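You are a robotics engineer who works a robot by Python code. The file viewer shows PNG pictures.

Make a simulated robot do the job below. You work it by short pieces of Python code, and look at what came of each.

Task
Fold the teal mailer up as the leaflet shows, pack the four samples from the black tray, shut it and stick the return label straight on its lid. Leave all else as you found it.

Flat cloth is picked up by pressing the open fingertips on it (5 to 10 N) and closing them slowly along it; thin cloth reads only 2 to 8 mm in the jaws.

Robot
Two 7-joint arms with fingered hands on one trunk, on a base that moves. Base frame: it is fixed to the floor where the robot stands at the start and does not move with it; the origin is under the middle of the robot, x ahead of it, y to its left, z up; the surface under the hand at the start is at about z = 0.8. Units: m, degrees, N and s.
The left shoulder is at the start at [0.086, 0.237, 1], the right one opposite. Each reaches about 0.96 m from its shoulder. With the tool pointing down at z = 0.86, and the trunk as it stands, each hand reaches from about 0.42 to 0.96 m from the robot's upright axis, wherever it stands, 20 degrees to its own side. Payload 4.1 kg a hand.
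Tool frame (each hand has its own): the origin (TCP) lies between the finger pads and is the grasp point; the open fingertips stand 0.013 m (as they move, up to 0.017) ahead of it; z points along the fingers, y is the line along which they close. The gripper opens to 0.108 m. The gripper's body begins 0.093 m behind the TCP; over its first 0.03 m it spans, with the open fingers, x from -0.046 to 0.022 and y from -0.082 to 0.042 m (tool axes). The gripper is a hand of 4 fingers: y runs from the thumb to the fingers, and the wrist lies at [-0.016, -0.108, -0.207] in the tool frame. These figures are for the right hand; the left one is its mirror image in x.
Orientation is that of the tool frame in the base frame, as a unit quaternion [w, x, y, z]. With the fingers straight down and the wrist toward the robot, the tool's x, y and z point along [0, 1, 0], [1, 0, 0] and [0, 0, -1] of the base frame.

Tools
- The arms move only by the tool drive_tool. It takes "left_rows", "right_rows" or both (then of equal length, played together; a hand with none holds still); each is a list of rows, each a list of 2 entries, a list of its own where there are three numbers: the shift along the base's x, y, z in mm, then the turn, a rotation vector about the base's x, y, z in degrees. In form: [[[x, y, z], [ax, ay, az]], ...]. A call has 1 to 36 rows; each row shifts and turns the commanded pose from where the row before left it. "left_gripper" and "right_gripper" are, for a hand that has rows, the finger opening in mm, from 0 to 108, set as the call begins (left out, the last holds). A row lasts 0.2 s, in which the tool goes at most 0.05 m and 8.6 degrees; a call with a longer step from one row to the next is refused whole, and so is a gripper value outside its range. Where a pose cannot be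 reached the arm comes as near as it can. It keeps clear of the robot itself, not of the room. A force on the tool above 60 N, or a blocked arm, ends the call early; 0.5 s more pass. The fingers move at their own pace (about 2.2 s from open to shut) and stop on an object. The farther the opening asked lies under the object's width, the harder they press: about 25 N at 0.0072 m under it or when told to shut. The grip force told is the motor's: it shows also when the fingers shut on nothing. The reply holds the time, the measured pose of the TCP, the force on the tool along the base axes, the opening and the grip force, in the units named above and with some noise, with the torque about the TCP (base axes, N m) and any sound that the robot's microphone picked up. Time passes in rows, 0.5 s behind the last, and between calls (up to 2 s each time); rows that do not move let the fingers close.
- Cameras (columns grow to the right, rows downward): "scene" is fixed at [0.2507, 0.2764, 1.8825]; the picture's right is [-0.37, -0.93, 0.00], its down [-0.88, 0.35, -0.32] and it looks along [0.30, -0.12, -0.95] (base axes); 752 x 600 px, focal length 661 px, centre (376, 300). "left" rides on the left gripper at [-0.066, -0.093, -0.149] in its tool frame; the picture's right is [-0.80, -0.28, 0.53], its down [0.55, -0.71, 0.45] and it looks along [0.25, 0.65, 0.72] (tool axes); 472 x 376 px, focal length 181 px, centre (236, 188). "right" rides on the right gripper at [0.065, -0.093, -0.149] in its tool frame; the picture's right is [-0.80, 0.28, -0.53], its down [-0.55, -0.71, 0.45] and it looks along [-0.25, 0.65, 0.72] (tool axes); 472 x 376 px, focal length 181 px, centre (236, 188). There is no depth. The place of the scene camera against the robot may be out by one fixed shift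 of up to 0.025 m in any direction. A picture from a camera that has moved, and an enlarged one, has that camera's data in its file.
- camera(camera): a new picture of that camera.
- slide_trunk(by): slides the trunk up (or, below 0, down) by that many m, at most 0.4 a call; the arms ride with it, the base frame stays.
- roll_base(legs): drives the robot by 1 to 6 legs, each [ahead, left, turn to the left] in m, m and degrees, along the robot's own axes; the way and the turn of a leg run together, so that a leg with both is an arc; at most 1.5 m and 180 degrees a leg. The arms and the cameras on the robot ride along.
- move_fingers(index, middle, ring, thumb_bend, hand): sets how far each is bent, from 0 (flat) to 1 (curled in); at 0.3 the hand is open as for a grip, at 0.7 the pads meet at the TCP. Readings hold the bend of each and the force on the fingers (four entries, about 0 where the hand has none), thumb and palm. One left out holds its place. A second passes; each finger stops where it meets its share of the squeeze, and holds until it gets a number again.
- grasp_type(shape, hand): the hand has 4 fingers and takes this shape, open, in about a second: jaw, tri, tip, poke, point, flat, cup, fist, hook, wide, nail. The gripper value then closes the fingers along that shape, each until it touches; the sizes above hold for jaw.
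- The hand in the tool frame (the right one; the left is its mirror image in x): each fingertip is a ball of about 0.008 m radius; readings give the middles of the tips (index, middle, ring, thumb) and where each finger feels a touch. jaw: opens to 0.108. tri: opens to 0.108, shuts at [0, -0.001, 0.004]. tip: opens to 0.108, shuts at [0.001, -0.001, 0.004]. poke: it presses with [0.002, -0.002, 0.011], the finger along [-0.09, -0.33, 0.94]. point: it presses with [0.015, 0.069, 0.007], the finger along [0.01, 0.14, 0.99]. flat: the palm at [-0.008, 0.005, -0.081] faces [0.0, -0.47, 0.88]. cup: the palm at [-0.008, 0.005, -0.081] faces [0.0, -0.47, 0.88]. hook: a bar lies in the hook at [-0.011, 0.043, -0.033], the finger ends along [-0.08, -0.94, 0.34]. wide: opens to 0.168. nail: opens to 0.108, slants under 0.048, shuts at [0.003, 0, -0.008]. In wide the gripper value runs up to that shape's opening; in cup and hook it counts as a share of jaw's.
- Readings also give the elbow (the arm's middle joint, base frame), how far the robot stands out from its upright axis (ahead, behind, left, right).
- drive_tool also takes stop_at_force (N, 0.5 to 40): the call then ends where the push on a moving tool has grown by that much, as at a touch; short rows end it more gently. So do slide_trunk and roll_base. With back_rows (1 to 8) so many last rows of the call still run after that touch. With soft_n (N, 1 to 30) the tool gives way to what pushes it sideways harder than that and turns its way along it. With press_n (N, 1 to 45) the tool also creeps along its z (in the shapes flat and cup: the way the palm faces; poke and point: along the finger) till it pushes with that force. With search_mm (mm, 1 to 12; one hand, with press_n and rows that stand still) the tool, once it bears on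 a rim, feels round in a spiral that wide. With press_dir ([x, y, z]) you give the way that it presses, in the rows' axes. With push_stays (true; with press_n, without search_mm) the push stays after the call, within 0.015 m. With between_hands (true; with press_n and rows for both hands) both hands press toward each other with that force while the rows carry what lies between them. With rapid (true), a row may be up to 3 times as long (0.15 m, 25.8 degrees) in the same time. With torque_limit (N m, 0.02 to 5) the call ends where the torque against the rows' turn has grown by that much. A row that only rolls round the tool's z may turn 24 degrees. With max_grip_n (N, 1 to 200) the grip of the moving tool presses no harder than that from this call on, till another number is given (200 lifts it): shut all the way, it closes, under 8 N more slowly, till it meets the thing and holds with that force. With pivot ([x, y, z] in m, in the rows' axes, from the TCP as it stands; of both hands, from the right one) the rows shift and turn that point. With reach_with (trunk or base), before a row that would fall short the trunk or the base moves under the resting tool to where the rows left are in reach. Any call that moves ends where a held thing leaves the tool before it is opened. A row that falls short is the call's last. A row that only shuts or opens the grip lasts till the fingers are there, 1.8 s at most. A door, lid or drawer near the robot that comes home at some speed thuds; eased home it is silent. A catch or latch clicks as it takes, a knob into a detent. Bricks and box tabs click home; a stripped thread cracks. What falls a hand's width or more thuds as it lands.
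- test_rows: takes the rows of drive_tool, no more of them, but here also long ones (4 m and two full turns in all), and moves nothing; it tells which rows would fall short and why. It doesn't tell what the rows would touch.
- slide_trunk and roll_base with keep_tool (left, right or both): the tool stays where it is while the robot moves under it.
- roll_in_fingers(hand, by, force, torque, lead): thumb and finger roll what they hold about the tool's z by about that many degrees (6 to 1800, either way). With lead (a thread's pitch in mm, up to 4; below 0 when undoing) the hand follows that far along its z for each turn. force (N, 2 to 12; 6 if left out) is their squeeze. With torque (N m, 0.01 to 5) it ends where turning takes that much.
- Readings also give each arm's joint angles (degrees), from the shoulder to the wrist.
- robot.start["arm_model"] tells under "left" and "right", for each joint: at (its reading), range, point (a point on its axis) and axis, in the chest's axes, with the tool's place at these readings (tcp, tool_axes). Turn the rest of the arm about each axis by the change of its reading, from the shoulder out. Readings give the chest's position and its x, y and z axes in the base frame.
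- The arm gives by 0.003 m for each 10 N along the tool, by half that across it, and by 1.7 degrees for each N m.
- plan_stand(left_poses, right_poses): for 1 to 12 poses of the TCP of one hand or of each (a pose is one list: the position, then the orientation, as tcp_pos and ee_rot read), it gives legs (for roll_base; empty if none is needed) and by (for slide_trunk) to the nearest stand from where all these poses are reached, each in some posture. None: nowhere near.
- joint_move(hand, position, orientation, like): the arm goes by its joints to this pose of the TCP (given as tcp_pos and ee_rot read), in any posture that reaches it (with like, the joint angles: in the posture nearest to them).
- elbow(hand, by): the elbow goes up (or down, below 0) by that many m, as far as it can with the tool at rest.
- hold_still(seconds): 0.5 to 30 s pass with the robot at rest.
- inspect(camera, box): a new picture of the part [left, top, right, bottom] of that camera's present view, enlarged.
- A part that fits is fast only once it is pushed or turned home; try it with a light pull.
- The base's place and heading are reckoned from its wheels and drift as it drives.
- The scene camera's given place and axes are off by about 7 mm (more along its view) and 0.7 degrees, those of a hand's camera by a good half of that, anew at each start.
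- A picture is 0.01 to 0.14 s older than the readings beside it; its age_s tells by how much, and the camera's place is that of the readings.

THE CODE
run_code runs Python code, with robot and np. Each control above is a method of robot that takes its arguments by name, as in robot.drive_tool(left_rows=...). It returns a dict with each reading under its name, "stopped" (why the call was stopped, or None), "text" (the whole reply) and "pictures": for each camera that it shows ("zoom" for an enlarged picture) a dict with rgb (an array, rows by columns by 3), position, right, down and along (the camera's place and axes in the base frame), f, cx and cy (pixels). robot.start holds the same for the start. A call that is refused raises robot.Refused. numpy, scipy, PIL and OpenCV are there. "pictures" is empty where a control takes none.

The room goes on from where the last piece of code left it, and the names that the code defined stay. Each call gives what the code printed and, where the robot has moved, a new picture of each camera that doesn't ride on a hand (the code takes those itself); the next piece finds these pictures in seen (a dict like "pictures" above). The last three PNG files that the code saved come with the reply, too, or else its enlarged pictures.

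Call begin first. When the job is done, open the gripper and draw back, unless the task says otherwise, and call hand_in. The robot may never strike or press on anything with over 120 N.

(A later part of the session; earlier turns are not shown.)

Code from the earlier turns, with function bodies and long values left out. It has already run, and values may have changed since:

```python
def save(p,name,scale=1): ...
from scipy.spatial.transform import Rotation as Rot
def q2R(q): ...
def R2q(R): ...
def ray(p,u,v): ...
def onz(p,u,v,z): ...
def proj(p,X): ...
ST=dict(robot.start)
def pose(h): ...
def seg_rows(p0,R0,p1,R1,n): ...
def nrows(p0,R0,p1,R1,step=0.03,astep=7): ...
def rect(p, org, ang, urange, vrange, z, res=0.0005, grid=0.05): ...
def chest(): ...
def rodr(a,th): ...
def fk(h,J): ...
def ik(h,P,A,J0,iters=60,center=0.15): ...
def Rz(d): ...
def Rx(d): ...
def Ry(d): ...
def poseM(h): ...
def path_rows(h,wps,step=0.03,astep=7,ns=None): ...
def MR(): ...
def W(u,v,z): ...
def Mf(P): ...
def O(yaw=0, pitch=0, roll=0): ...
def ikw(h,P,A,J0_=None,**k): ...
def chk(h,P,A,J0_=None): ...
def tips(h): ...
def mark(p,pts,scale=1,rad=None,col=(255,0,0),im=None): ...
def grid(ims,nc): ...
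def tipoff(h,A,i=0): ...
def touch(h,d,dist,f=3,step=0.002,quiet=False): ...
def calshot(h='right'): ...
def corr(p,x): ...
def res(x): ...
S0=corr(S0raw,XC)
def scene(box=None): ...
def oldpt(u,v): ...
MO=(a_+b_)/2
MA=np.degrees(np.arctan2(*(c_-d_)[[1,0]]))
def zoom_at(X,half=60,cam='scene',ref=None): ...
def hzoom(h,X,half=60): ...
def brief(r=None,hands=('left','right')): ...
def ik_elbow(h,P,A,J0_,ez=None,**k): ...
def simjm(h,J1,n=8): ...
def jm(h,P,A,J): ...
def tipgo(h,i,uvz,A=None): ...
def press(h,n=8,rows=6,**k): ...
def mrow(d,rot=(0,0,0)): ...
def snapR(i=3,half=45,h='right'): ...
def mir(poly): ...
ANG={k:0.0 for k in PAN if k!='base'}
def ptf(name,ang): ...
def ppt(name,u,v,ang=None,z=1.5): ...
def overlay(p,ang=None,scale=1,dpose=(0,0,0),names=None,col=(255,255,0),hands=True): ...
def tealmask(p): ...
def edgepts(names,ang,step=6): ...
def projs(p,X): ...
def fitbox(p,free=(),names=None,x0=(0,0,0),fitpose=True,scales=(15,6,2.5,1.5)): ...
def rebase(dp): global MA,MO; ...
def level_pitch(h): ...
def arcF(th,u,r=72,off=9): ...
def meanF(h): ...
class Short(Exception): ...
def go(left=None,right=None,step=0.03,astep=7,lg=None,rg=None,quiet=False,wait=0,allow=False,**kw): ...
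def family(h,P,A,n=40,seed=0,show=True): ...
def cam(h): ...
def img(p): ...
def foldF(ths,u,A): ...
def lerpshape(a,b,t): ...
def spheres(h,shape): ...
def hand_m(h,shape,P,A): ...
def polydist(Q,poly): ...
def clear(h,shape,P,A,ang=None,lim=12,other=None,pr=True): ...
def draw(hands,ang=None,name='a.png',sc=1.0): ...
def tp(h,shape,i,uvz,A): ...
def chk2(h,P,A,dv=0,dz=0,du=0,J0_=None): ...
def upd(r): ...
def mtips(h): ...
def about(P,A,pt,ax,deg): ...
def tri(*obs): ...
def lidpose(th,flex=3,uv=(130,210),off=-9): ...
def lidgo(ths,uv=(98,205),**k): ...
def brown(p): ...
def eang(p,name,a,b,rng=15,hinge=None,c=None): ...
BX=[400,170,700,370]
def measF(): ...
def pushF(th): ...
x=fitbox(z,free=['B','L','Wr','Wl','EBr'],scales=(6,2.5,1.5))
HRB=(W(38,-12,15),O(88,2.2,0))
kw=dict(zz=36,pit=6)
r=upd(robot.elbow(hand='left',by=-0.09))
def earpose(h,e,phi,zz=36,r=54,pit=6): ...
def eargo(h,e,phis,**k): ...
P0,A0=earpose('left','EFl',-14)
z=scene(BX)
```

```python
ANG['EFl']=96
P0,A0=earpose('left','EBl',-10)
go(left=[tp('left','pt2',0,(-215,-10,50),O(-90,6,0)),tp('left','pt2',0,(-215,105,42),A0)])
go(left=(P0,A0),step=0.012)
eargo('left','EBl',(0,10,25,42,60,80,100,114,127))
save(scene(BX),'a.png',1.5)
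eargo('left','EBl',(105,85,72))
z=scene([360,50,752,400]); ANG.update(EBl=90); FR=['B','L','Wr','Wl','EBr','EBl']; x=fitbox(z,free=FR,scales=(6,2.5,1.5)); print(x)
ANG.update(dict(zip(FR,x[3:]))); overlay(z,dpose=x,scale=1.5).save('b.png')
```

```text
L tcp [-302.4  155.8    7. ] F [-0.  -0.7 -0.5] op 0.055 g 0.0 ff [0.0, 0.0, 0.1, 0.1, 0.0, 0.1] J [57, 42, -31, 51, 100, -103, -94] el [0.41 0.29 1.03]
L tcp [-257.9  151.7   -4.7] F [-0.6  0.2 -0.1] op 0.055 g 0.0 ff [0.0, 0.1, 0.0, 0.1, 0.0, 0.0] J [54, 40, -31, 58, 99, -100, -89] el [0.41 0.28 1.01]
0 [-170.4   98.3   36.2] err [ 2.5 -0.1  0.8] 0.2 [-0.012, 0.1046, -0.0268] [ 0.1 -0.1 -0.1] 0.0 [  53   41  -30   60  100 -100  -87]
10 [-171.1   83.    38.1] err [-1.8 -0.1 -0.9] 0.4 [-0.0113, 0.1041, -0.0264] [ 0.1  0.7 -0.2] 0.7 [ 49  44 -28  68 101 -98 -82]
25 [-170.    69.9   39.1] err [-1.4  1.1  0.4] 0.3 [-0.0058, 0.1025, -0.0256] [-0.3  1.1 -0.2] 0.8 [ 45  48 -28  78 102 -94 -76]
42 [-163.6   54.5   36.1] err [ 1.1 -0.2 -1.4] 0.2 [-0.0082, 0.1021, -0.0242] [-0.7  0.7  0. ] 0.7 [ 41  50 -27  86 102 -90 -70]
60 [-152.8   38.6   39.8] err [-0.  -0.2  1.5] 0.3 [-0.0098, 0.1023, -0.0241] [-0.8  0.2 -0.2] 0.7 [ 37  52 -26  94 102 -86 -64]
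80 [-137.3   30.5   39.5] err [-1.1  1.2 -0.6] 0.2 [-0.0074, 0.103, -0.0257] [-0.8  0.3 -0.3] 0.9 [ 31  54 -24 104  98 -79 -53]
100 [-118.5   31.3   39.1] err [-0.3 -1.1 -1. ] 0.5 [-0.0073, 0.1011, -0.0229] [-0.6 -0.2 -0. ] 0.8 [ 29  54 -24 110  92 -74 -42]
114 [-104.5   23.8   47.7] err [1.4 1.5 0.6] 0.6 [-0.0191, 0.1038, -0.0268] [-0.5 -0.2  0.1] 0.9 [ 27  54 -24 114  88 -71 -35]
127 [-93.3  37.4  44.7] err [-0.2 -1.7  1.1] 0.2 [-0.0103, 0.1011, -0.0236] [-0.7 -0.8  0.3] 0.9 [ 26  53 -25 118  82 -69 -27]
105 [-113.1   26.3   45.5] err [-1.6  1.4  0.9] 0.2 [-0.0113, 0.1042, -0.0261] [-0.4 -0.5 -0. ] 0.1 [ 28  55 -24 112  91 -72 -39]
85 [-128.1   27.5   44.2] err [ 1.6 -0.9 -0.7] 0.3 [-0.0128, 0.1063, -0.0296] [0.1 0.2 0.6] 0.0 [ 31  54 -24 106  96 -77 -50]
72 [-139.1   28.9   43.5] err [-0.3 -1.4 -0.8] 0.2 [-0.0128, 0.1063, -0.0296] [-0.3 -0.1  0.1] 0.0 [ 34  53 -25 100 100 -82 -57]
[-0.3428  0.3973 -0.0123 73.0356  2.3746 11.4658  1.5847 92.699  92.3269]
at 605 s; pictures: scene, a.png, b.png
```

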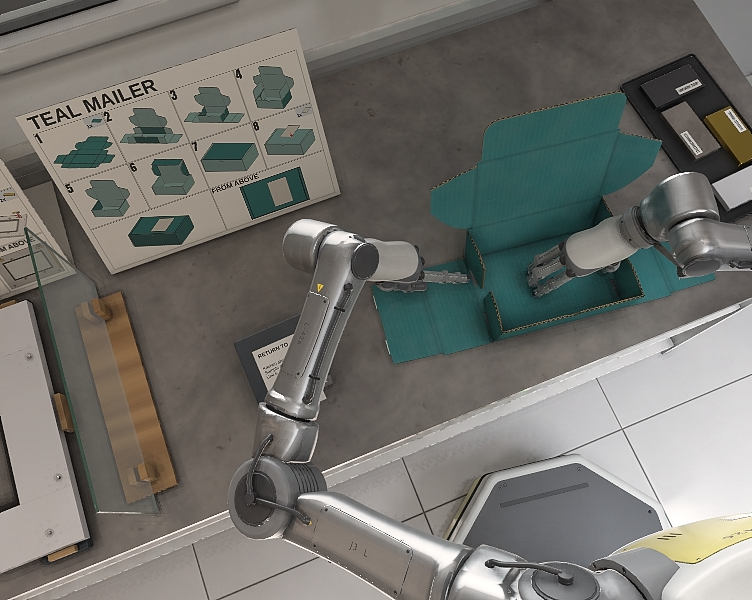

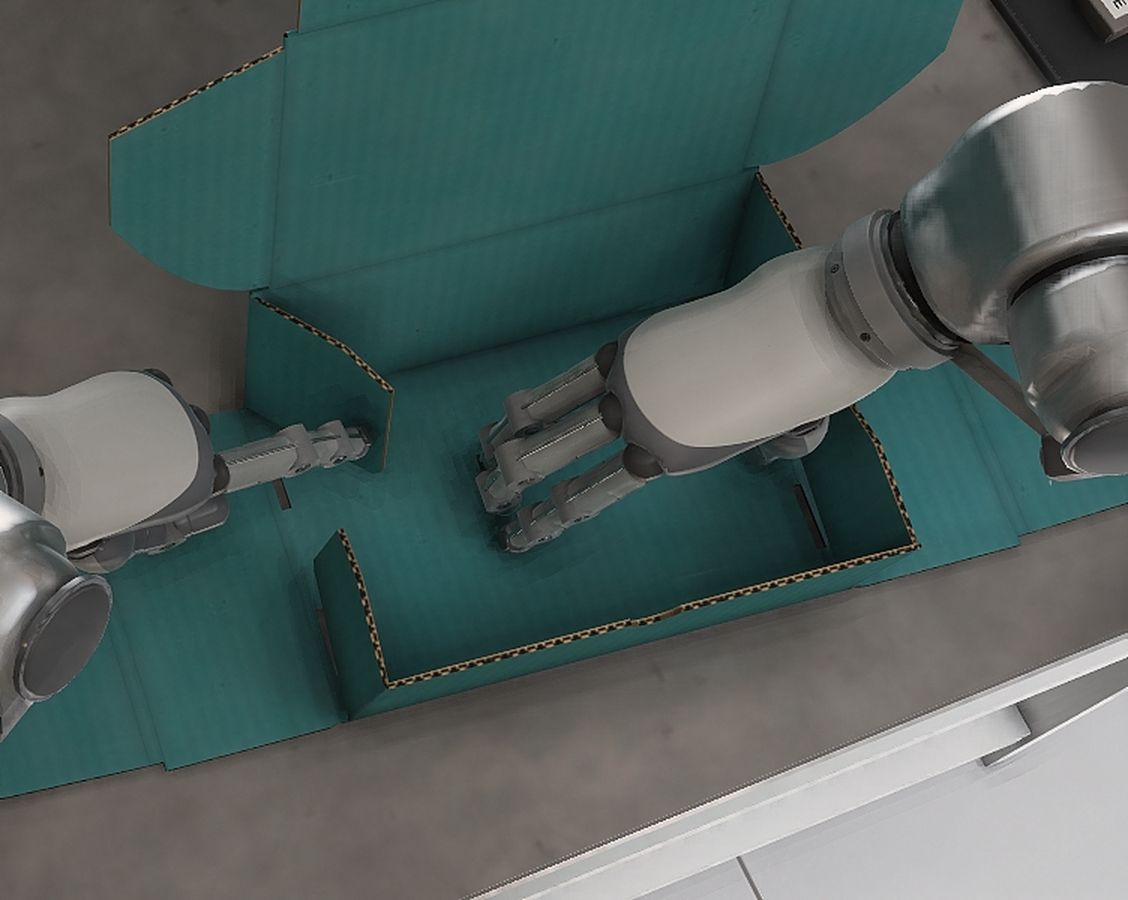

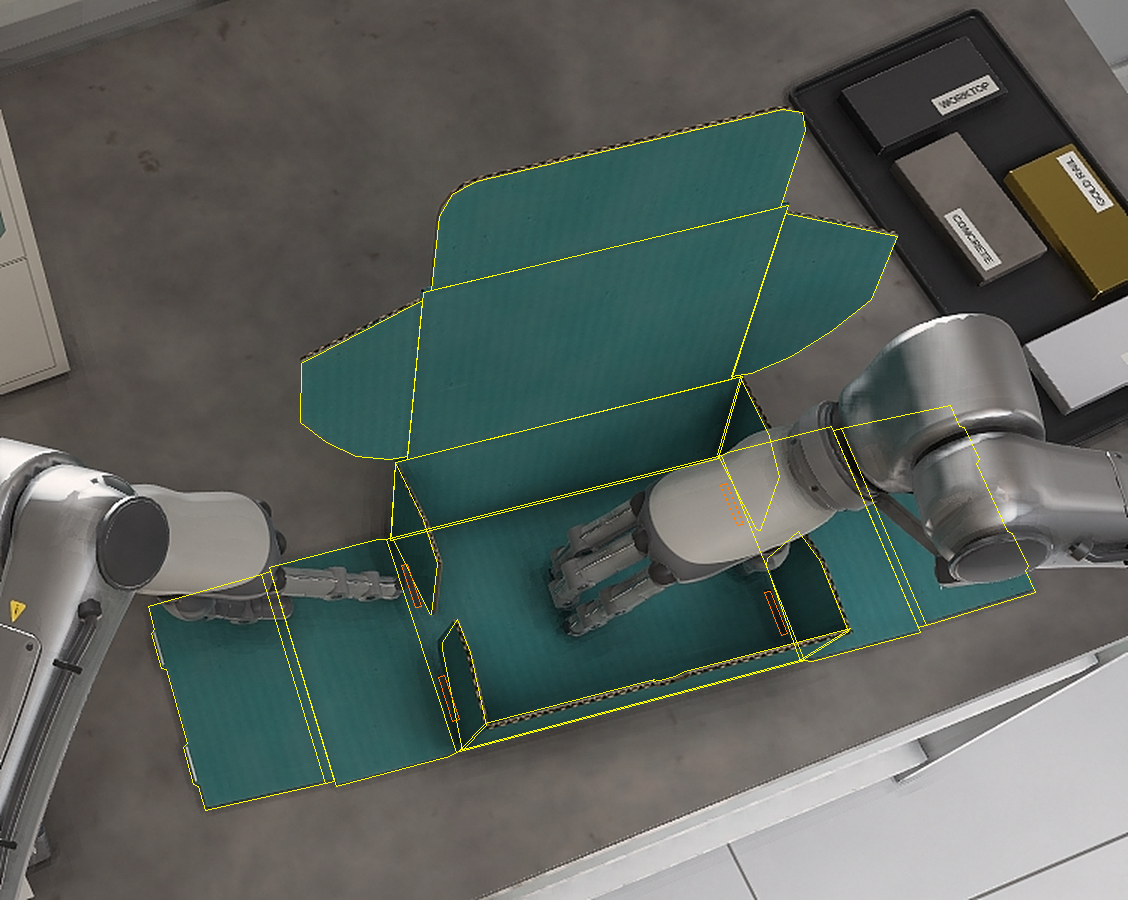

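```python
rebase(x)
go(left=tp('left','pt2',0,(-215,0,170),O(-75,6,0)))
pl=cam('left'); save(pl,'a.png',2); pr=cam('right'); save(pr,'b.png',2)
```

```text
frame [ 0.4942 -0.1257  0.    ] -6.864479790899342
L tcp [-315.9  -12.6  134.6] F [0.2 1.  0.6] op 0.0573 g 0.0 ff [0.0, 0.1, 0.0, 0.1, 0.1, 0.0] J [21, 73, -6, 119, 108, -74, -34] el [0.23 0.49 1.05]
at 610 s; pictures: scene, a.png, b.png
```

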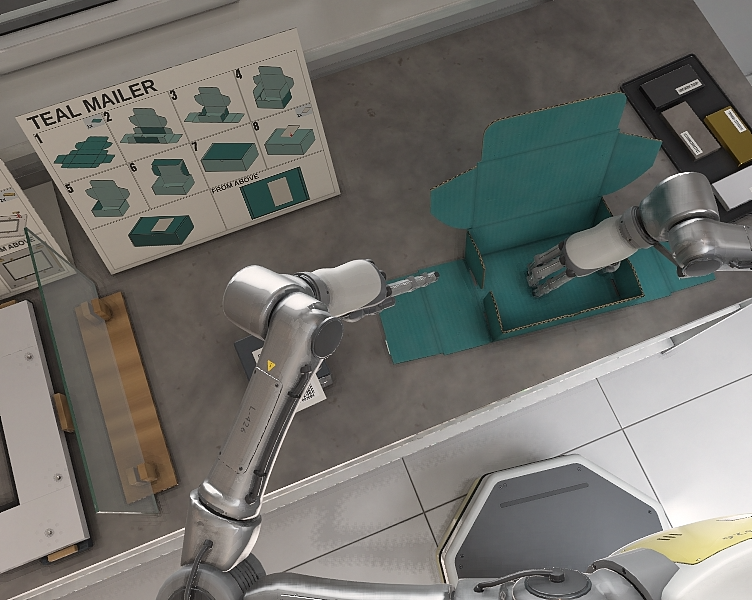

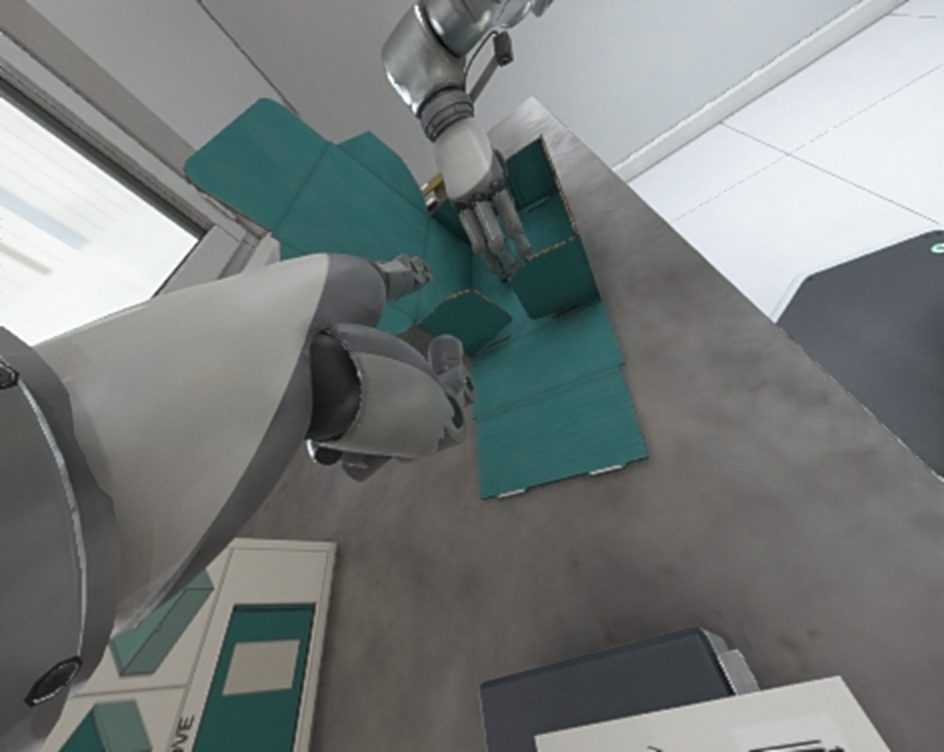

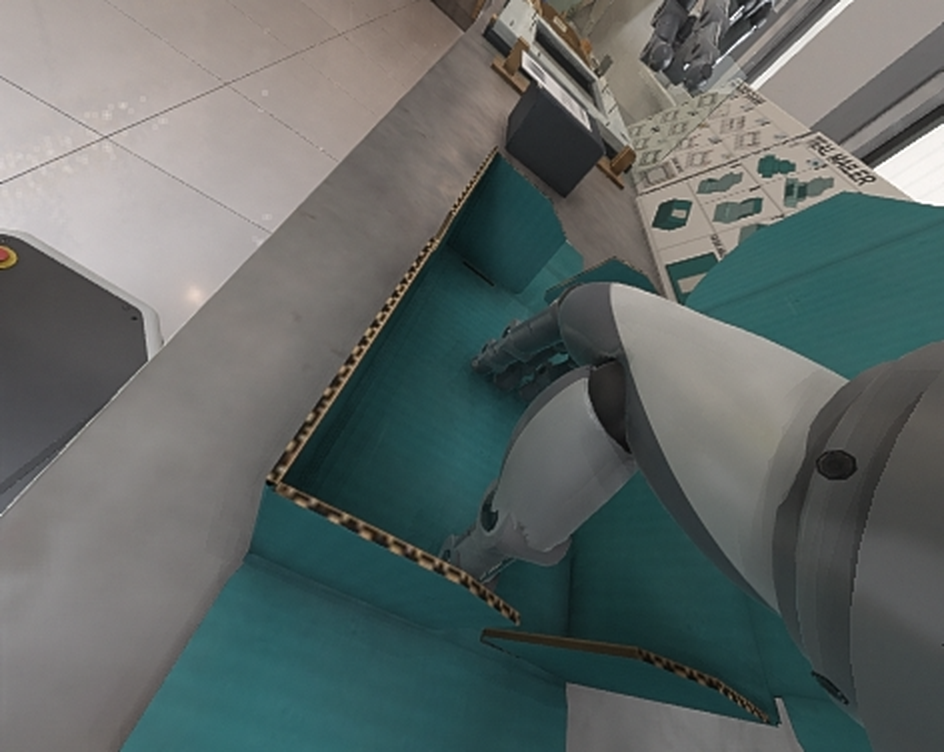

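```python
def triW(*obs):
    m,e=tri(*obs); return W(*m).round(4),e
print('label near right',triW((S0,326.5,399),(pl,838/2,677/2)))
print('label far right',triW((S0,297,332.5),(pl,536/2,735/2)))
print('disp far right',triW((S0,302,313),(pl,481/2,686/2)))
print('disp near right',triW((S0,325,374),(pl,700/2,630/2)))
print('wall',onz(pl,640/2,180/2,0),onz(pl,900/2,12/2,0))
print('disp left far',onz(S0,233,342,0.89),onz(S0,280,419,0.89))
```

```text
label near right (array([0.4291, 0.2911, 0.8949]), [0.8, 0.8])
label far right (array([0.5521, 0.2978, 0.8577]), [1.0, 1.0])
disp far right (array([0.5798, 0.2781, 0.858 ]), [0.3, 0.3])
disp near right (array([0.4548, 0.279 , 0.9426]), [0.8, 0.8])
wall [-0.0357 -1.4558  0.    ] [-1.0314 -1.4545  0.    ]
disp left far [0.5648 0.3923 0.89  ] [0.4277 0.3643 0.89  ]
at 610 s; pictures: none, as the robot has not moved
```

```python
go(right=(W(38,-12,32),O(86,2.2,0)),step=0.01)
go(right=(W(38,-12,20),O(86,2.2,0)),step=0.01)
r=upd(robot.roll_base(legs=[[-0.094,-0.072,0],[0,0,8.2]],keep_tool='right')); brief(r); print(r['robot x, y, heading'])
go(right=(W(38,-58,20),O(86,2.2,0)),step=0.006)
MO0,MA0=MO.copy(),MA
MO=np.array([0.3865,-0.126,0]); MA=-0.6
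go(right=(W(38,-59,20),O(86,2.2,0)),step=0.005)
go(right=(W(38,-15,22),O(88,2.2,0)),step=0.01)
z=scene([360,120,752,470]); FR=['F','B','L']; x=fitbox(z,free=FR); print(x)
overlay(z,dpose=x,ang=dict(zip(FR,x[3:])),scale=1.5).save('a.png')
```

```text
R tcp [ 38.4 -12.1  23.7] F [ 0.8 -1.1 -0.1] op 0.1034 g 0.1 ff [0.0, 0.0, 0.1, 0.1, 0.0, 0.1] J [51, 42, -55, 118, 76, -63, -12] el [ 0.26 -0.55  0.98]
R tcp [ 38.7 -12.8  21.3] F [-0.2  0.7 -0.3] op 0.1041 g 0.0 ff [0.1, 0.0, 0.1, 0.0, 0.0, 0.0] J [51, 42, -56, 118, 75, -62, -12] el [ 0.26 -0.55  0.98]
L tcp [-319.  -161.5  133.6] F [-0.1 -0.2 -0.1] op 0.0573 g 0.1 ff [0.1, 0.0, 0.0, 0.0, 0.0, 0.0] J [20, 73, -5, 120, 108, -74, -34] el [0.04 0.47 1.05]
R tcp [ 39.2 -12.5  20.3] F [-0.1  0.4 -0.4] op 0.1041 g 0.1 ff [0.0, 0.0, 0.1, 0.0, 0.1, 0.0] J [55, 39, -53, 102, 78, -62, -16] el [ 0.24 -0.54  0.99]
[-0.1485, -0.1264, -0.9]
R tcp [ 38.4 -57.6  19.4] F [ 0.   0.  -0.1] op 0.1041 g 0.2 ff [0.1, 0.0, 0.2, 0.0, 0.1, 0.0] J [51, 40, -54, 111, 72, -61, -10] el [ 0.22 -0.55  0.99]
R tcp [ 39.1 -60.3  20.3] F [-0.2  0.5  0.1] op 0.1035 g 0.1 ff [0.5, 0.1, 0.0, 0.1, 0.1, 0.1] J [45, 46, -56, 129, 68, -63, -5] el [ 0.19 -0.59  0.97]
R tcp [ 37.5 -14.4  20.3] F [ 0.1  1.4 -0.2] op 0.1052 g 0.0 ff [0.1, 0.1, 0.0, 0.1, 0.0, 0.0] J [49, 44, -55, 120, 75, -62, -13] el [ 0.21 -0.58  0.99]
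[ 0.6108  5.7149 -0.4406 85.5867 77.7183  0.7444]
at 626 s; pictures: scene, a.png
```

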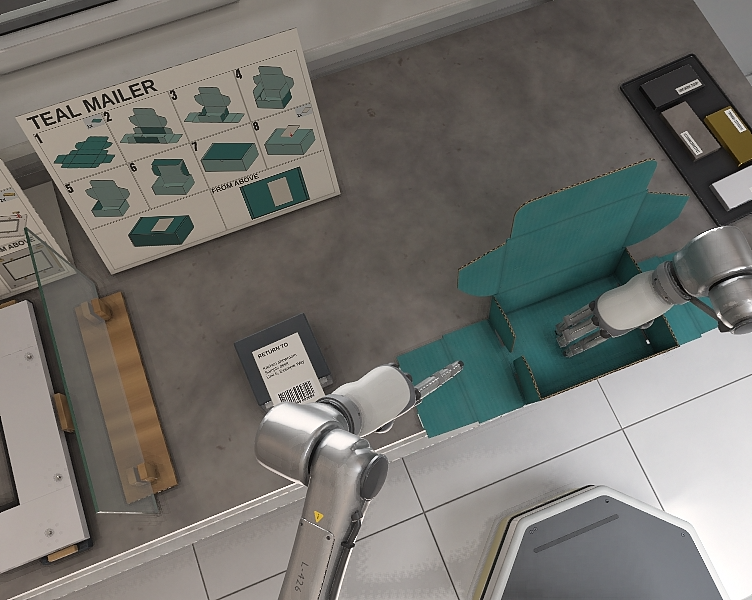

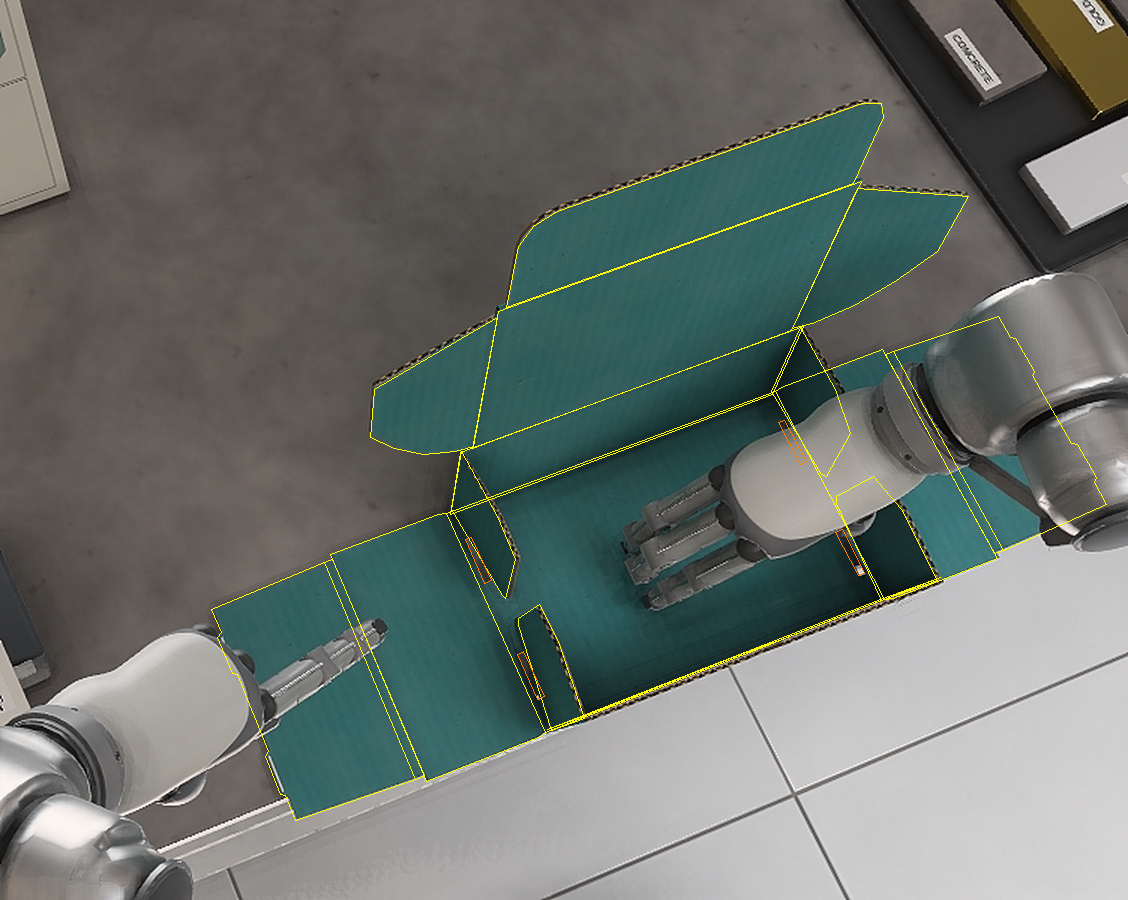

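```python
rebase(x); ANG.update(F=85.5,B=77,L=1.5)
go(right=(W(38,-62,20),O(86.5,2.2,0)),step=0.008,quiet=True); go(right=(W(38,-75,20),O(86.5,2.2,0)),step=0.003,quiet=True)
go(right=(W(38,-15,22),O(88,2.2,0)),step=0.01,quiet=True)
z=scene([360,120,752,470]); x=fitbox(z,free=['B','L'],x0=(0,-10,0)); print(x); rebase(x); ANG.update(B=x[3],L=x[4])
go(right=(W(36,0,22),O(88,2.2,0)),step=0.01,quiet=True); touch('right',[0,0,-1],0.02,f=3,quiet=True); press('right',20,rows=10)
print('edge',Mf([0.3355,0.0039,0.8]),Mf([0.3399,-0.4245,0.8]),Mf([0.334,0.15,0.8]))
def sidepose(h,al,flex=0,r=62,v=-61):
    s=1 if h=='right' else -1; n='r' if s>0 else 'l'
    X=ppt('I'+n,s*(208.5+r),v,{**ANG,'S'+n:al,'R'+n:flex/2,'I'+n:flex/2},z=-8)
    yaw=np.interp(al,[0,20,60,90],[40,50,70,80]); pit=np.interp(al,[0,20,60,90],[32,32,25,15])
    return tp(h,'pt2',0,X,O(s*yaw,pit,0))
Jp=ST['left_joint angles']
for al,fl in((-2,0),(10,8),(20,18),(45,20),(70,20),(90,20)):
    T=sidepose('left',al,fl); clear('left','pt2',*T,ang={'Sl':al,'Rl':fl/2,'Il':fl/2},lim=8,other=('right','jaw',*poseM('right'))); Jp=chk('left',*T,Jp)
C,R_,lab=hand_m('left','pt2',*sidepose('left',-2)); print([(l,c.round()) for c,r_,l in zip(C,R_,lab) if c[2]-r_<3 and c[1]+r_>-58])
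```

```text
frame [ 0.3922 -0.1267  0.    ] -1.0405617922455024
[ 0.2584 -9.8798  0.5323 77.3945  1.2714]
frame [ 0.3823 -0.1267  0.    ] -0.5082125459309803
R tcp [36.6 -0.3 13.3] F [ 1.2 -1.5 17.9] op 0.1025 g 0.0 ff [0.0, 8.3, 0.0, 0.0, 12.3, 0.1] J [50, 43, -56, 118, 75, -62, -15] el [ 0.21 -0.57  0.98]
edge [-130.2291  -47.9823    0.    ] [298.115  -39.7826   0.    ] [-276.3101  -50.7781    0.    ]
left {'Il:itip': 0, 'Il:i': -9, 'table:m': -65, 'other:itip/m': 231}
left J [-27  43   3 124  87 -35 -51] err 0.0000 margin 20 elbow [-0.21  0.37  0.89] wrist [-473. -257.   27.]
left {'Il:itip': 1, 'Il:i': -6, 'table:m': -24, 'other:itip/m': 225}
left J [-23  36  13 127  89 -52 -50] err 0.0000 margin 17 elbow [-0.2   0.34  0.85] wrist [-488. -239.   68.]
left {'Il:itip': 0, 'Il:i': 0, 'other:itip/m': 215}
left J [-20  38  16 128  92 -58 -48] err 0.0000 margin 16 elbow [-0.17  0.35  0.86] wrist [-491. -219.  103.]
left {'Il:itip': 0, 'Il:i': 2, 'other:itip/m': 183}
left J [-11  52  11 130 100 -59 -42] err 0.0000 margin 14 elbow [-0.11  0.42  0.91] wrist [-476. -163.  178.]
left {'Il:itip': 1, 'Il:i': 4, 'other:itip/m': 145}
left J [  3  63  -1 132 103 -60 -36] err 0.0000 margin 12 elbow [-0.03  0.45  0.97] wrist [-425. -110.  236.]
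left {'Il:itip': 0, 'Il:i': 4, 'other:itip/i': 106}
left J [ 19  67 -16 133 100 -60 -29] err 0.0000 margin 11 elbow [0.05 0.45 1.01] wrist [-365.  -77.  272.]
[('i', array([-273.,  -64.,  -11.])), ('itip', array([-270.,  -61.,  -13.]))]
at 635 s; pictures: scene, 524_zoom.png
```

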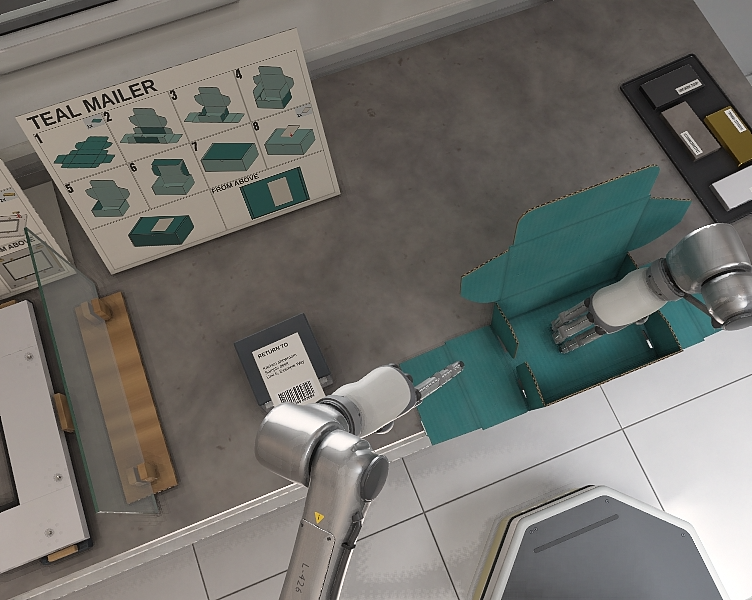

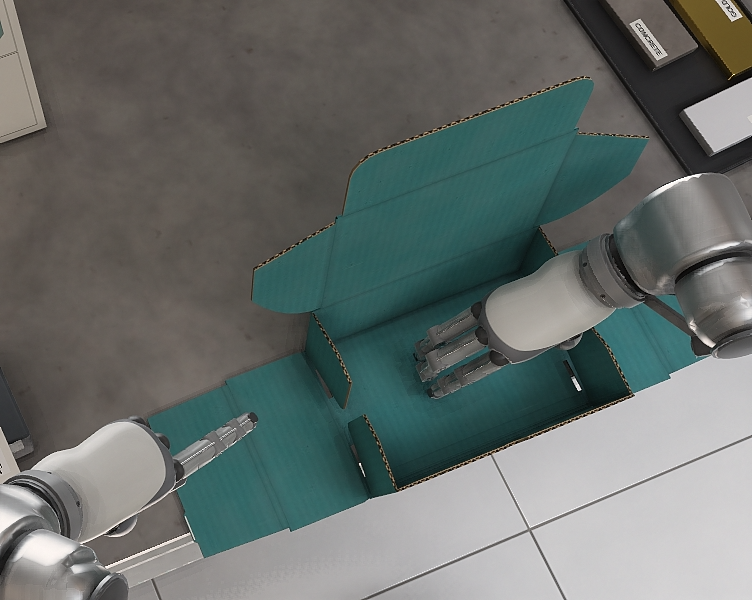

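```python
def sidepose(h,al,r=66,v=-65):
    s=1 if h=='right' else -1; n='r' if s>0 else 'l'
    X=ppt('S'+n,s*(120.5+r),np.interp(al,[15,60],[v,-45]),{**ANG,'S'+n:al},z=-8)
    yaw=np.interp(al,[0,25,60,90],[35,40,60,75]); pit=np.interp(al,[0,20,60,90],[34,34,22,12])
    return tp(h,'pt2',0,X,O(s*yaw,pit,0))
for al in(0,10,20,30,45,60,75,90):
    T=sidepose('left',al); C,R_,lab=hand_m('left','pt2',*T); m=(C[:,2]-R_<2); print(al,'tabledist',round((-49-(C[m,1]+R_[m])).min()) if m.any() else None,end=' '); clear('left','pt2',*T,ang={'Sl':al},lim=6)
P0,A0=sidepose('left',-8); back=-MR()@np.array([0.57,0.82,0])*0.04
print(robot.test_rows(left_rows=seg_rows(*pose('left'),P0+back+[0,0,0.1],Rot.from_matrix(A0),1)+[[[0,0,-100],[0,0,0]]])['text'][:300])
go(left=[tp('left','pt2',0,(-225,-105,130),O(-50,20,0)),(P0+back+[0,0,0.06],A0)])
go(left=(P0+back,A0),step=0.012,stop_at_force=4)
go(left=(P0,A0),step=0.005,stop_at_force=3); print(mtips('left'))
def sidego(h,als):
    for al in als:
        go(**{h:sidepose(h,al)},step=0.005,astep=3,wait=3,quiet=True); print(al,mtips(h)[0],meanF(h).round(1),ST[h+'_finger forces'],np.round(ST[h+'_joint angles']).astype(int))
sidego('left',(5,15,28))
img(cam('left')).resize((944,752)).save('a.png')
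```

```text
0 tabledist 8 left {'Sl:itip': 0, 'Sl:i': -9, 'Rl:i': -3, 'Il:i': 1, 'table:m': -63}
10 tabledist 8 left {'Sl:itip': 1, 'Sl:i': -7, 'Rl:i': -4, 'Il:i': 0, 'table:m': -51}
20 tabledist 29 left {'Sl:itip': 0, 'Sl:i': -5, 'Rl:i': -4, 'Il:i': -2, 'table:m': -40}
30 tabledist 20 left {'Sl:itip': 1, 'Sl:i': -3, 'Rl:i': -3, 'Il:i': -3, 'table:m': -24}
45 tabledist 35 left {'Sl:itip': 0, 'Sl:i': 0, 'Rl:i': 0, 'Il:i': 2, 'table:m': -1}
60 tabledist None left {'Sl:itip': 1, 'Sl:i': 1, 'Rl:i': 4, 'Il:i': 5}
75 tabledist None left {'Sl:itip': 1, 'Sl:i': 2}
90 tabledist None left {'Sl:itip': 0, 'Sl:i': 3}
every row is in reach
left fingertips at the last pose, as now bent (base frame): [[0.286, 0.082, 0.787], [0.208, 0.166, 0.749], [0.213, 0.183, 0.755], [0.239, 0.118, 0.747]]
L tcp [-259.3 -149.3  -37.4] F [ 0.5 -0.2  0.3] op 0.0573 g 0.0 ff [0.1, 0.0, 0.0, 0.1, 0.1, 0.0] J [-32, 52, -19, 136, 21, -11, 9] el [-0.23  0.4   0.93]
L tcp [-259.6 -149.2  -94.3] F [-0.6  0.2  0.5] op 0.0573 g 0.0 ff [0.1, 0.0, 0.0, 0.1, 0.1, 0.0] J [-30, 50, -25, 127, 21, -4, 5] el [-0.22  0.39  0.92]
L tcp [-236.1 -115.8  -94.8] F [-1.1  0.1  0. ] op 0.0573 g 0.0 ff [0.1, 0.0, 0.0, 0.1, 0.0, 0.1] J [-24, 46, -26, 127, 20, -11, 6] el [-0.2   0.37  0.89]
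[[-184.7  -63.7  -11.2]
 [-266.4 -142.9  -49.7]
 [-284.7 -137.8  -44. ]
 [-220.7 -112.2  -51.8]]
5 [-186.4  -63.3    5.1] [-0.1  0.  -1.5] [1.1, 0.0, 0.0, 0.1, 0.0, 0.0] [-24  47 -25 128  21 -11   7]
15 [-186.7  -65.1    4.4] [-0.6 -0.1 -1.3] [1.3, 0.0, 0.1, 0.0, 0.0, 0.0] [-23  52 -26 129  24 -10   8]
28 [-180.9  -61.8   22.7] [-1.3  0.4 -1.5] [2.5, 0.0, 0.1, 0.0, 0.0, 0.1] [-19  58 -28 131  26 -11  10]
at 650 s; pictures: scene, a.png
```

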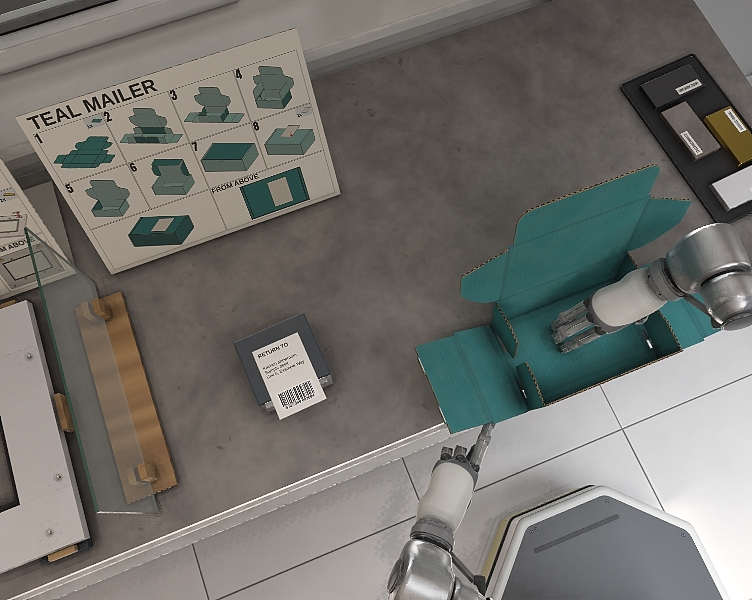

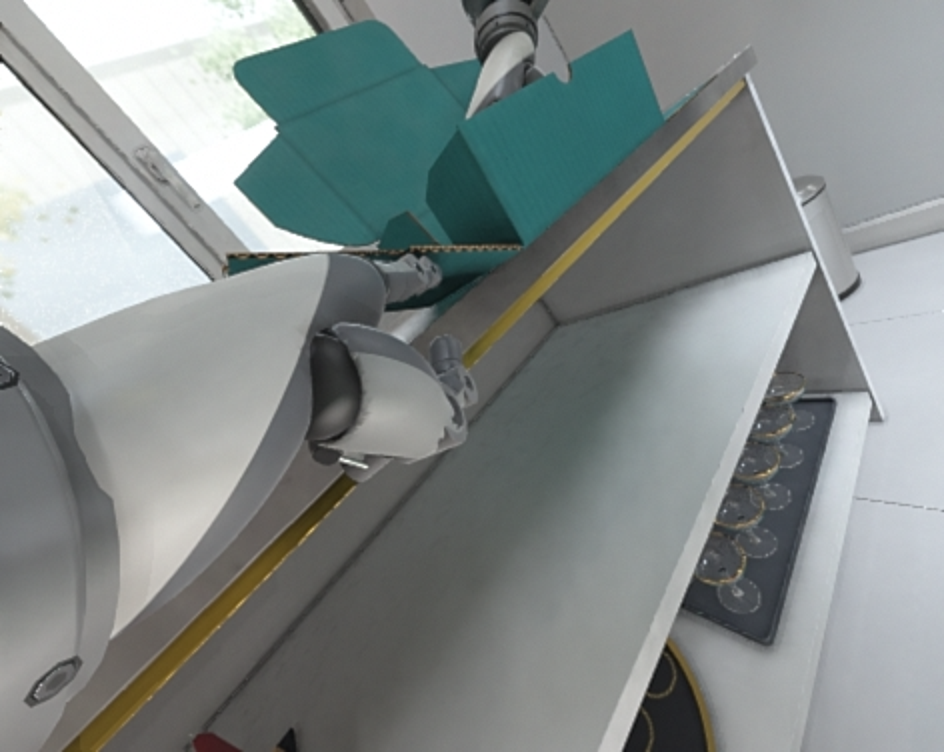

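```python
sidego('left',(40,52,64,76,86,92))
BX=[400,200,752,470]
z=scene(BX); ANG['Sl']=88; overlay(z,scale=1.5).save('a.png'); img(cam('right')).resize((944,752)).save('b.png')
```

```text
40 [-178.5  -51.5   40.2] [-0.9  0.2 -1.6] [1.9, 0.0, 0.0, 0.0, 0.0, 0.0] [-10  70 -34 132  34 -10  12]
52 [-172.5  -45.6   46.7] [-1.2  0.1 -0.7] [1.1, 0.0, 0.0, 0.0, 0.0, 0.0] [  6  81 -49 132  42  -5  10]
64 [-161.3  -41.3   58.5] [-1.4  0.1 -0.6] [1.2, 0.0, 0.0, 0.0, 0.0, 0.0] [ 32  88 -73 133  53  -2   5]
76 [-144.1  -49.4   66.6] [-1.3 -0.1 -0.6] [1.6, 0.0, 0.0, 0.1, 0.0, 0.1] [  71   87 -113  132   61    4    1]
86 [-134.9  -37.9   68.1] [-1.6 -0.1 -0.1] [1.2, 0.0, 0.0, 0.0, 0.0, 0.1] [  90   82 -134  130   55   10    8]
92 [-132.4  -39.9   66. ] [-3.6 -0.1  0.7] [1.9, 0.0, 0.0, 0.1, 0.0, 0.1] [  94   79 -138  129   53   10   11]
at 661 s; pictures: scene, a.png, b.png
```

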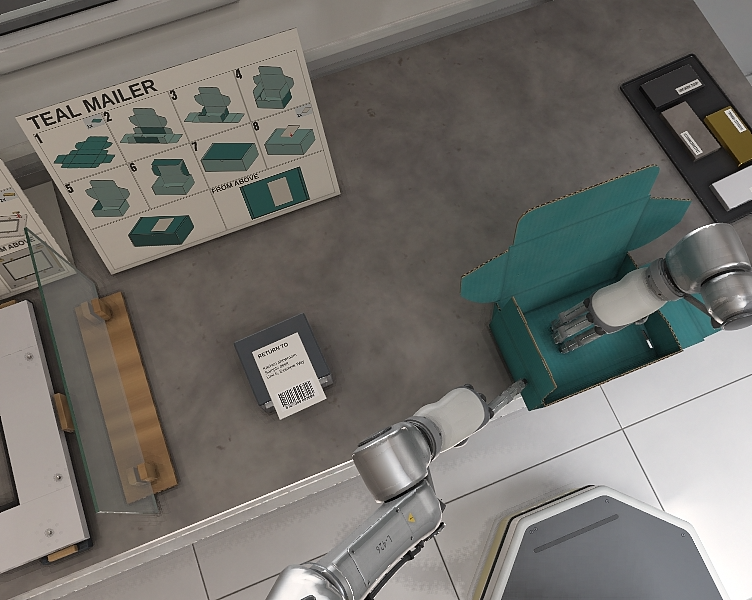

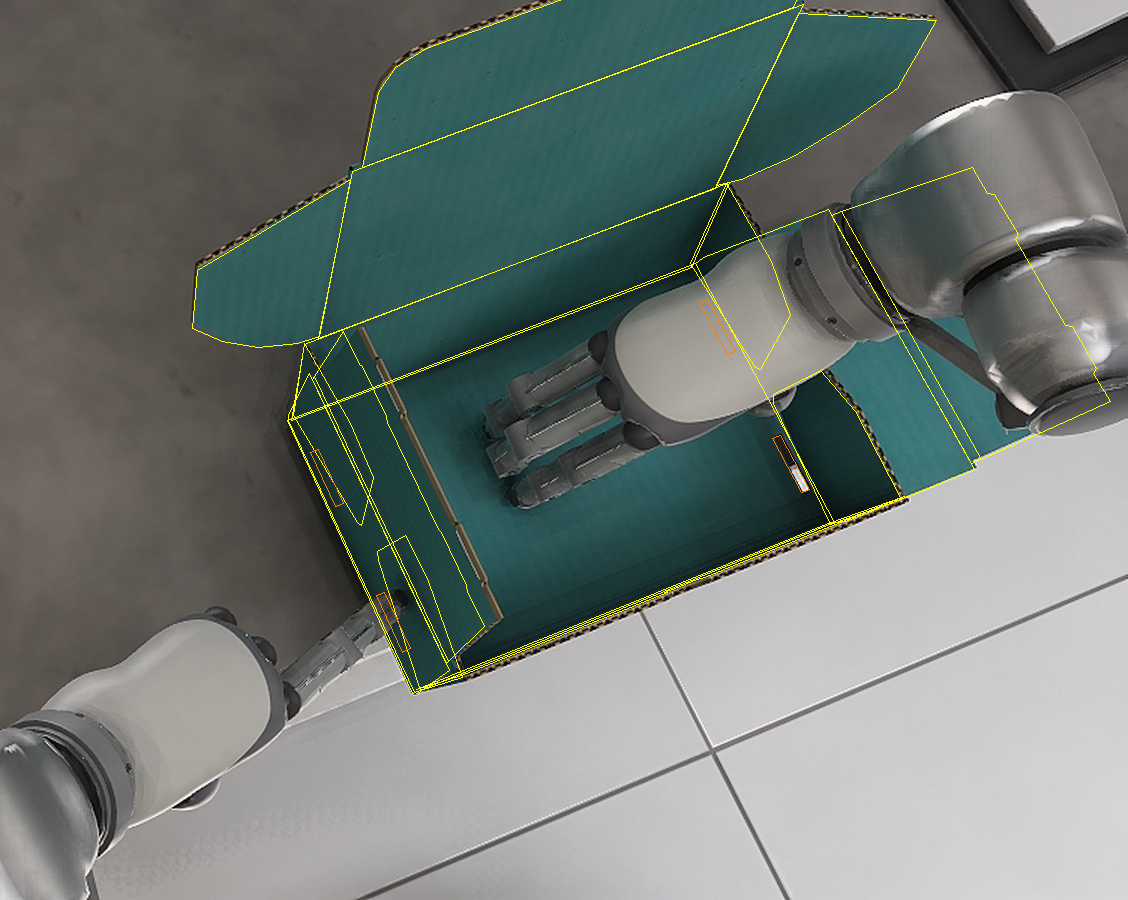

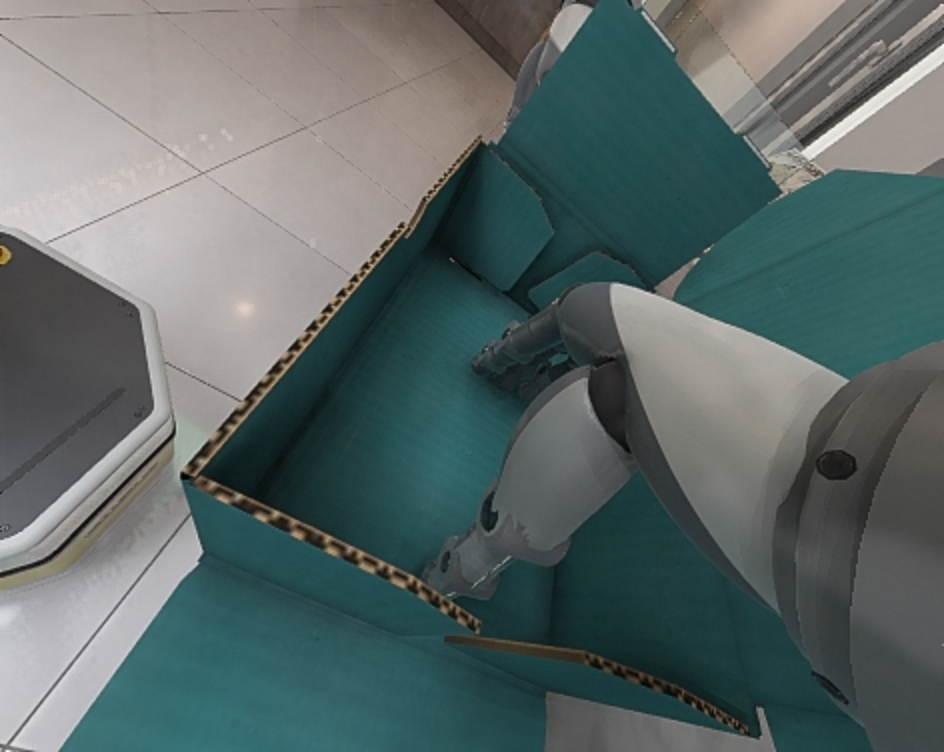

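```python
go(left=[sidepose('left',a) for a in(75,58,45)],step=0.008)
go(left=tp('left','pt2',0,(-250,-110,70),O(-60,20,0)))
go(left=tp('left','pt2',0,(-270,-90,200),O(-70,10,0)))
r=upd(robot.elbow(hand='left',by=-0.14)); brief(r,('left',))
z=scene([360,120,752,470]); ANG['Sl']=58; FR=['B','Sl','Il']; x=fitbox(z,free=FR); print(x); rebase(x); ANG.update(dict(zip(FR,x[3:])))
overlay(z,scale=1.5).save('a.png')
HLB=(W(-36,0,15),O(-88,2.2,0)); clear('left','jaw',*HLB,lim=25); chk('left',*HLB); chk('left',W(-36,0,190),HLB[1])
```

```text
L tcp [-244.3  -93.6  -27.7] F [-0.2  1.3 -0.7] op 0.0546 g 0.1 ff [0.0, 0.0, 0.1, 0.0, 0.1, 0.1] J [-4, 75, -40, 132, 36, -8, 12] el [-0.07  0.48  1.03]
L tcp [-333.4 -141.5   10.8] F [0.3 0.1 0.6] op 0.0546 g 0.0 ff [0.0, 0.1, 0.0, 0.0, 0.0, 0.0] J [15, 103, -69, 131, 32, 17, 20] el [-0.04  0.49  1.21]
L tcp [-363.7 -111.7  157.1] F [0.5 0.1 0.6] op 0.0546 g 0.1 ff [0.1, 0.0, 0.0, 0.0, 0.0, 0.0] J [35, 113, -64, 118, -21, 41, 85] el [-0.05  0.47  1.28]
L tcp [-364.4 -111.6  157.2] F [ 0.8 -0.4  0.1] op 0.0546 g 0.0 ff [0.0, 0.0, 0.0, 0.0, 0.0, 0.1] J [83, 113, -110, 118, -28, 44, 90] el [-0.06  0.48  1.26]
   >> left hand out of reach, approached as far as the arm can: row 1
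[-0.2266 -0.3515  0.0948 77.3099 46.1194 31.1532]
frame [ 0.382  -0.1265  0.    ] -0.41338437048400584
left {'base:itip': 3, 'base:r': 12, 'base:m': 8, 'base:mtip': 3, 'base:ttip': 0, 'base:t': 6, 'base:i': 8, 'base:rtip': 7, 'EFl:ttip': 9, 'EFl:t': 7, 'EBl:ttip': 12, 'EBl:t': 10, 'Sl:ttip': 16, 'Sl:t': 19, 'table:ttip': 3}
left J [  80   53 -102   97  -54   28  124] err 0.0000 margin 45 elbow [0.27 0.31 1.16] wrist [-158.   12.  218.]
left J [  99   61 -101  103  -44   38  129] err 0.0000 margin 41 elbow [0.24 0.32 1.27] wrist [-158.   12.  393.]
at 669 s; pictures: scene, a.png
```

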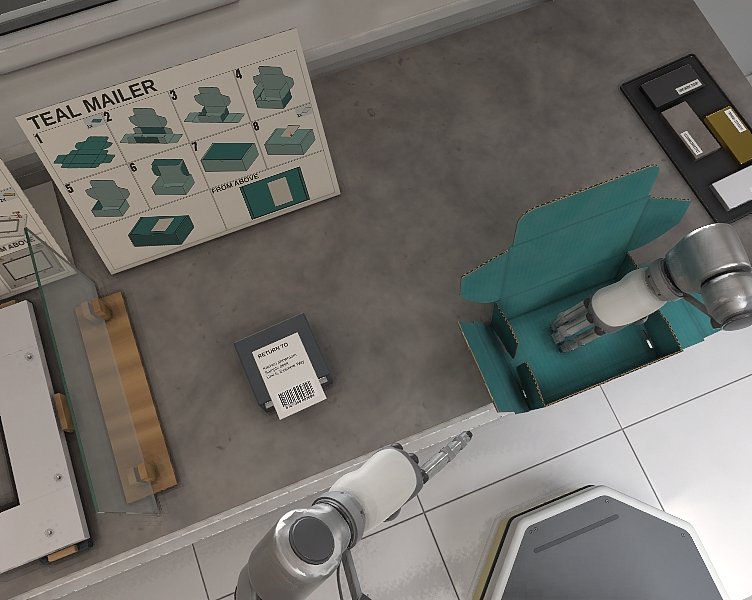

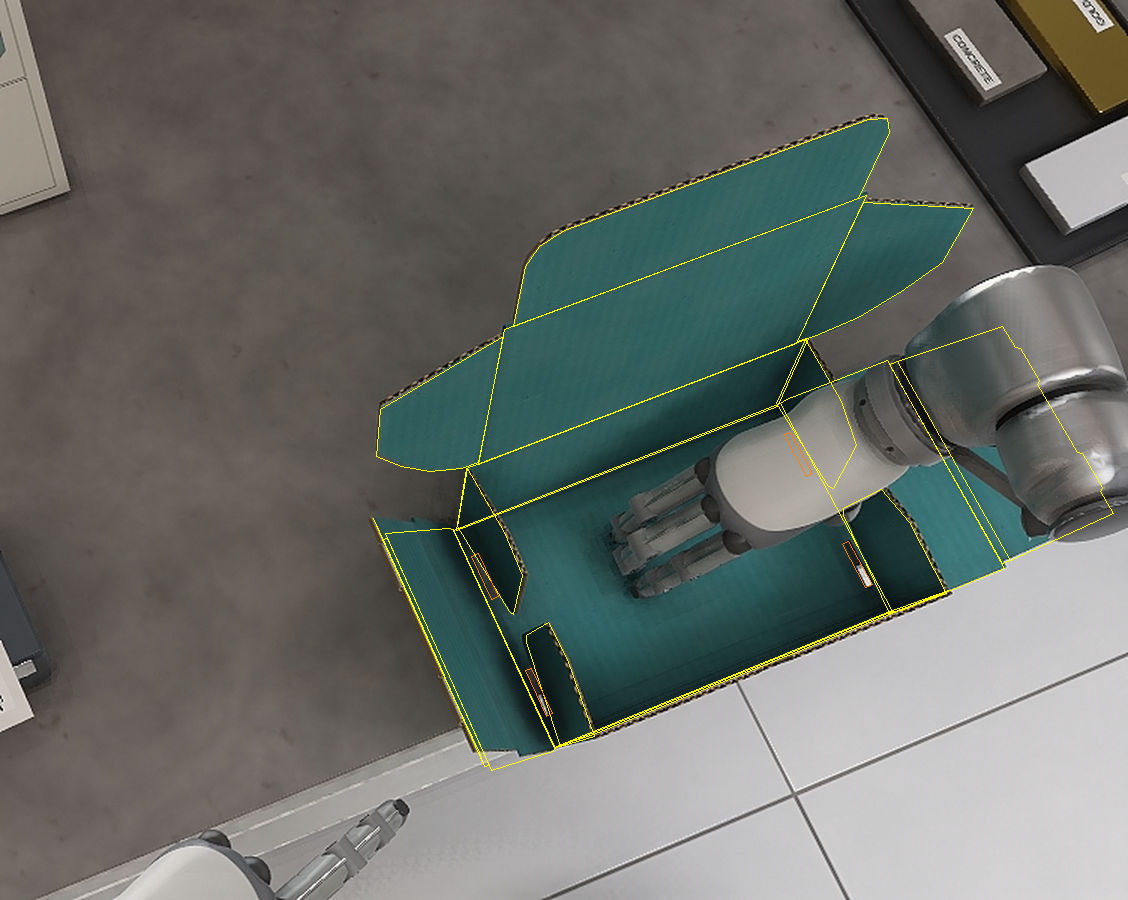

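```python
ANG.update(Sl=57,Il=0,Rl=0)
upd(robot.grasp_type(shape='jaw',hand='left'))
P=W(-380,-40,280); A=O(-70,0,0)
go(left=(P,A))
def simjm(h,J,n=7):
    c,C=chest(); Ja=np.array(ST[h+'_joint angles'])
    for t in np.linspace(0,1,n):
        p,a,pts,_=fk(h,Ja+(np.array(J)-Ja)*t); print('tcp',Mf(c+C@p).round(),'el',(c+C@pts[3]).round(2))
o=family('left',P,A)
```

```text
L tcp [-377.9  -40.3  282. ] F [-0.4  0.6  0.4] op 0.1048 g 0.1 ff [0.0, 0.0, 0.0, 0.0, 0.1, 0.0] J [93, 104, -94, 101, -40, 66, 115] el [0.   0.47 1.27]
 J [  34   60   20  116  108 -114  -16] mg 1 el [0.12 0.42 1.02] wr [-492.  -64.  488.]
 J [ 30  74  11 116 114 -98 -22] mg 17 el [0.07 0.46 1.08] wr [-492.  -64.  488.]
 J [ 37  98 -15 115 129 -74 -36] mg 29 el [0.01 0.48 1.22] wr [-492.  -64.  488.]
 J [ 68 104 -52 115 135 -67 -41] mg 29 el [-0.    0.47  1.27] wr [-492.  -64.  488.]
 J [ 152   99 -147  113  143  -59  -52] mg 0 el [-0.01  0.44  1.34] wr [-492.  -64.  488.]
 J [ 42  97 -33  97 -49  75 123] mg 40 el [0.02 0.48 1.21] wr [-492.  -64.  488.]
 J [ 69 103 -68  99 -42  69 117] mg 44 el [0.01 0.47 1.26] wr [-492.  -64.  488.]
at 672 s; pictures: scene
```

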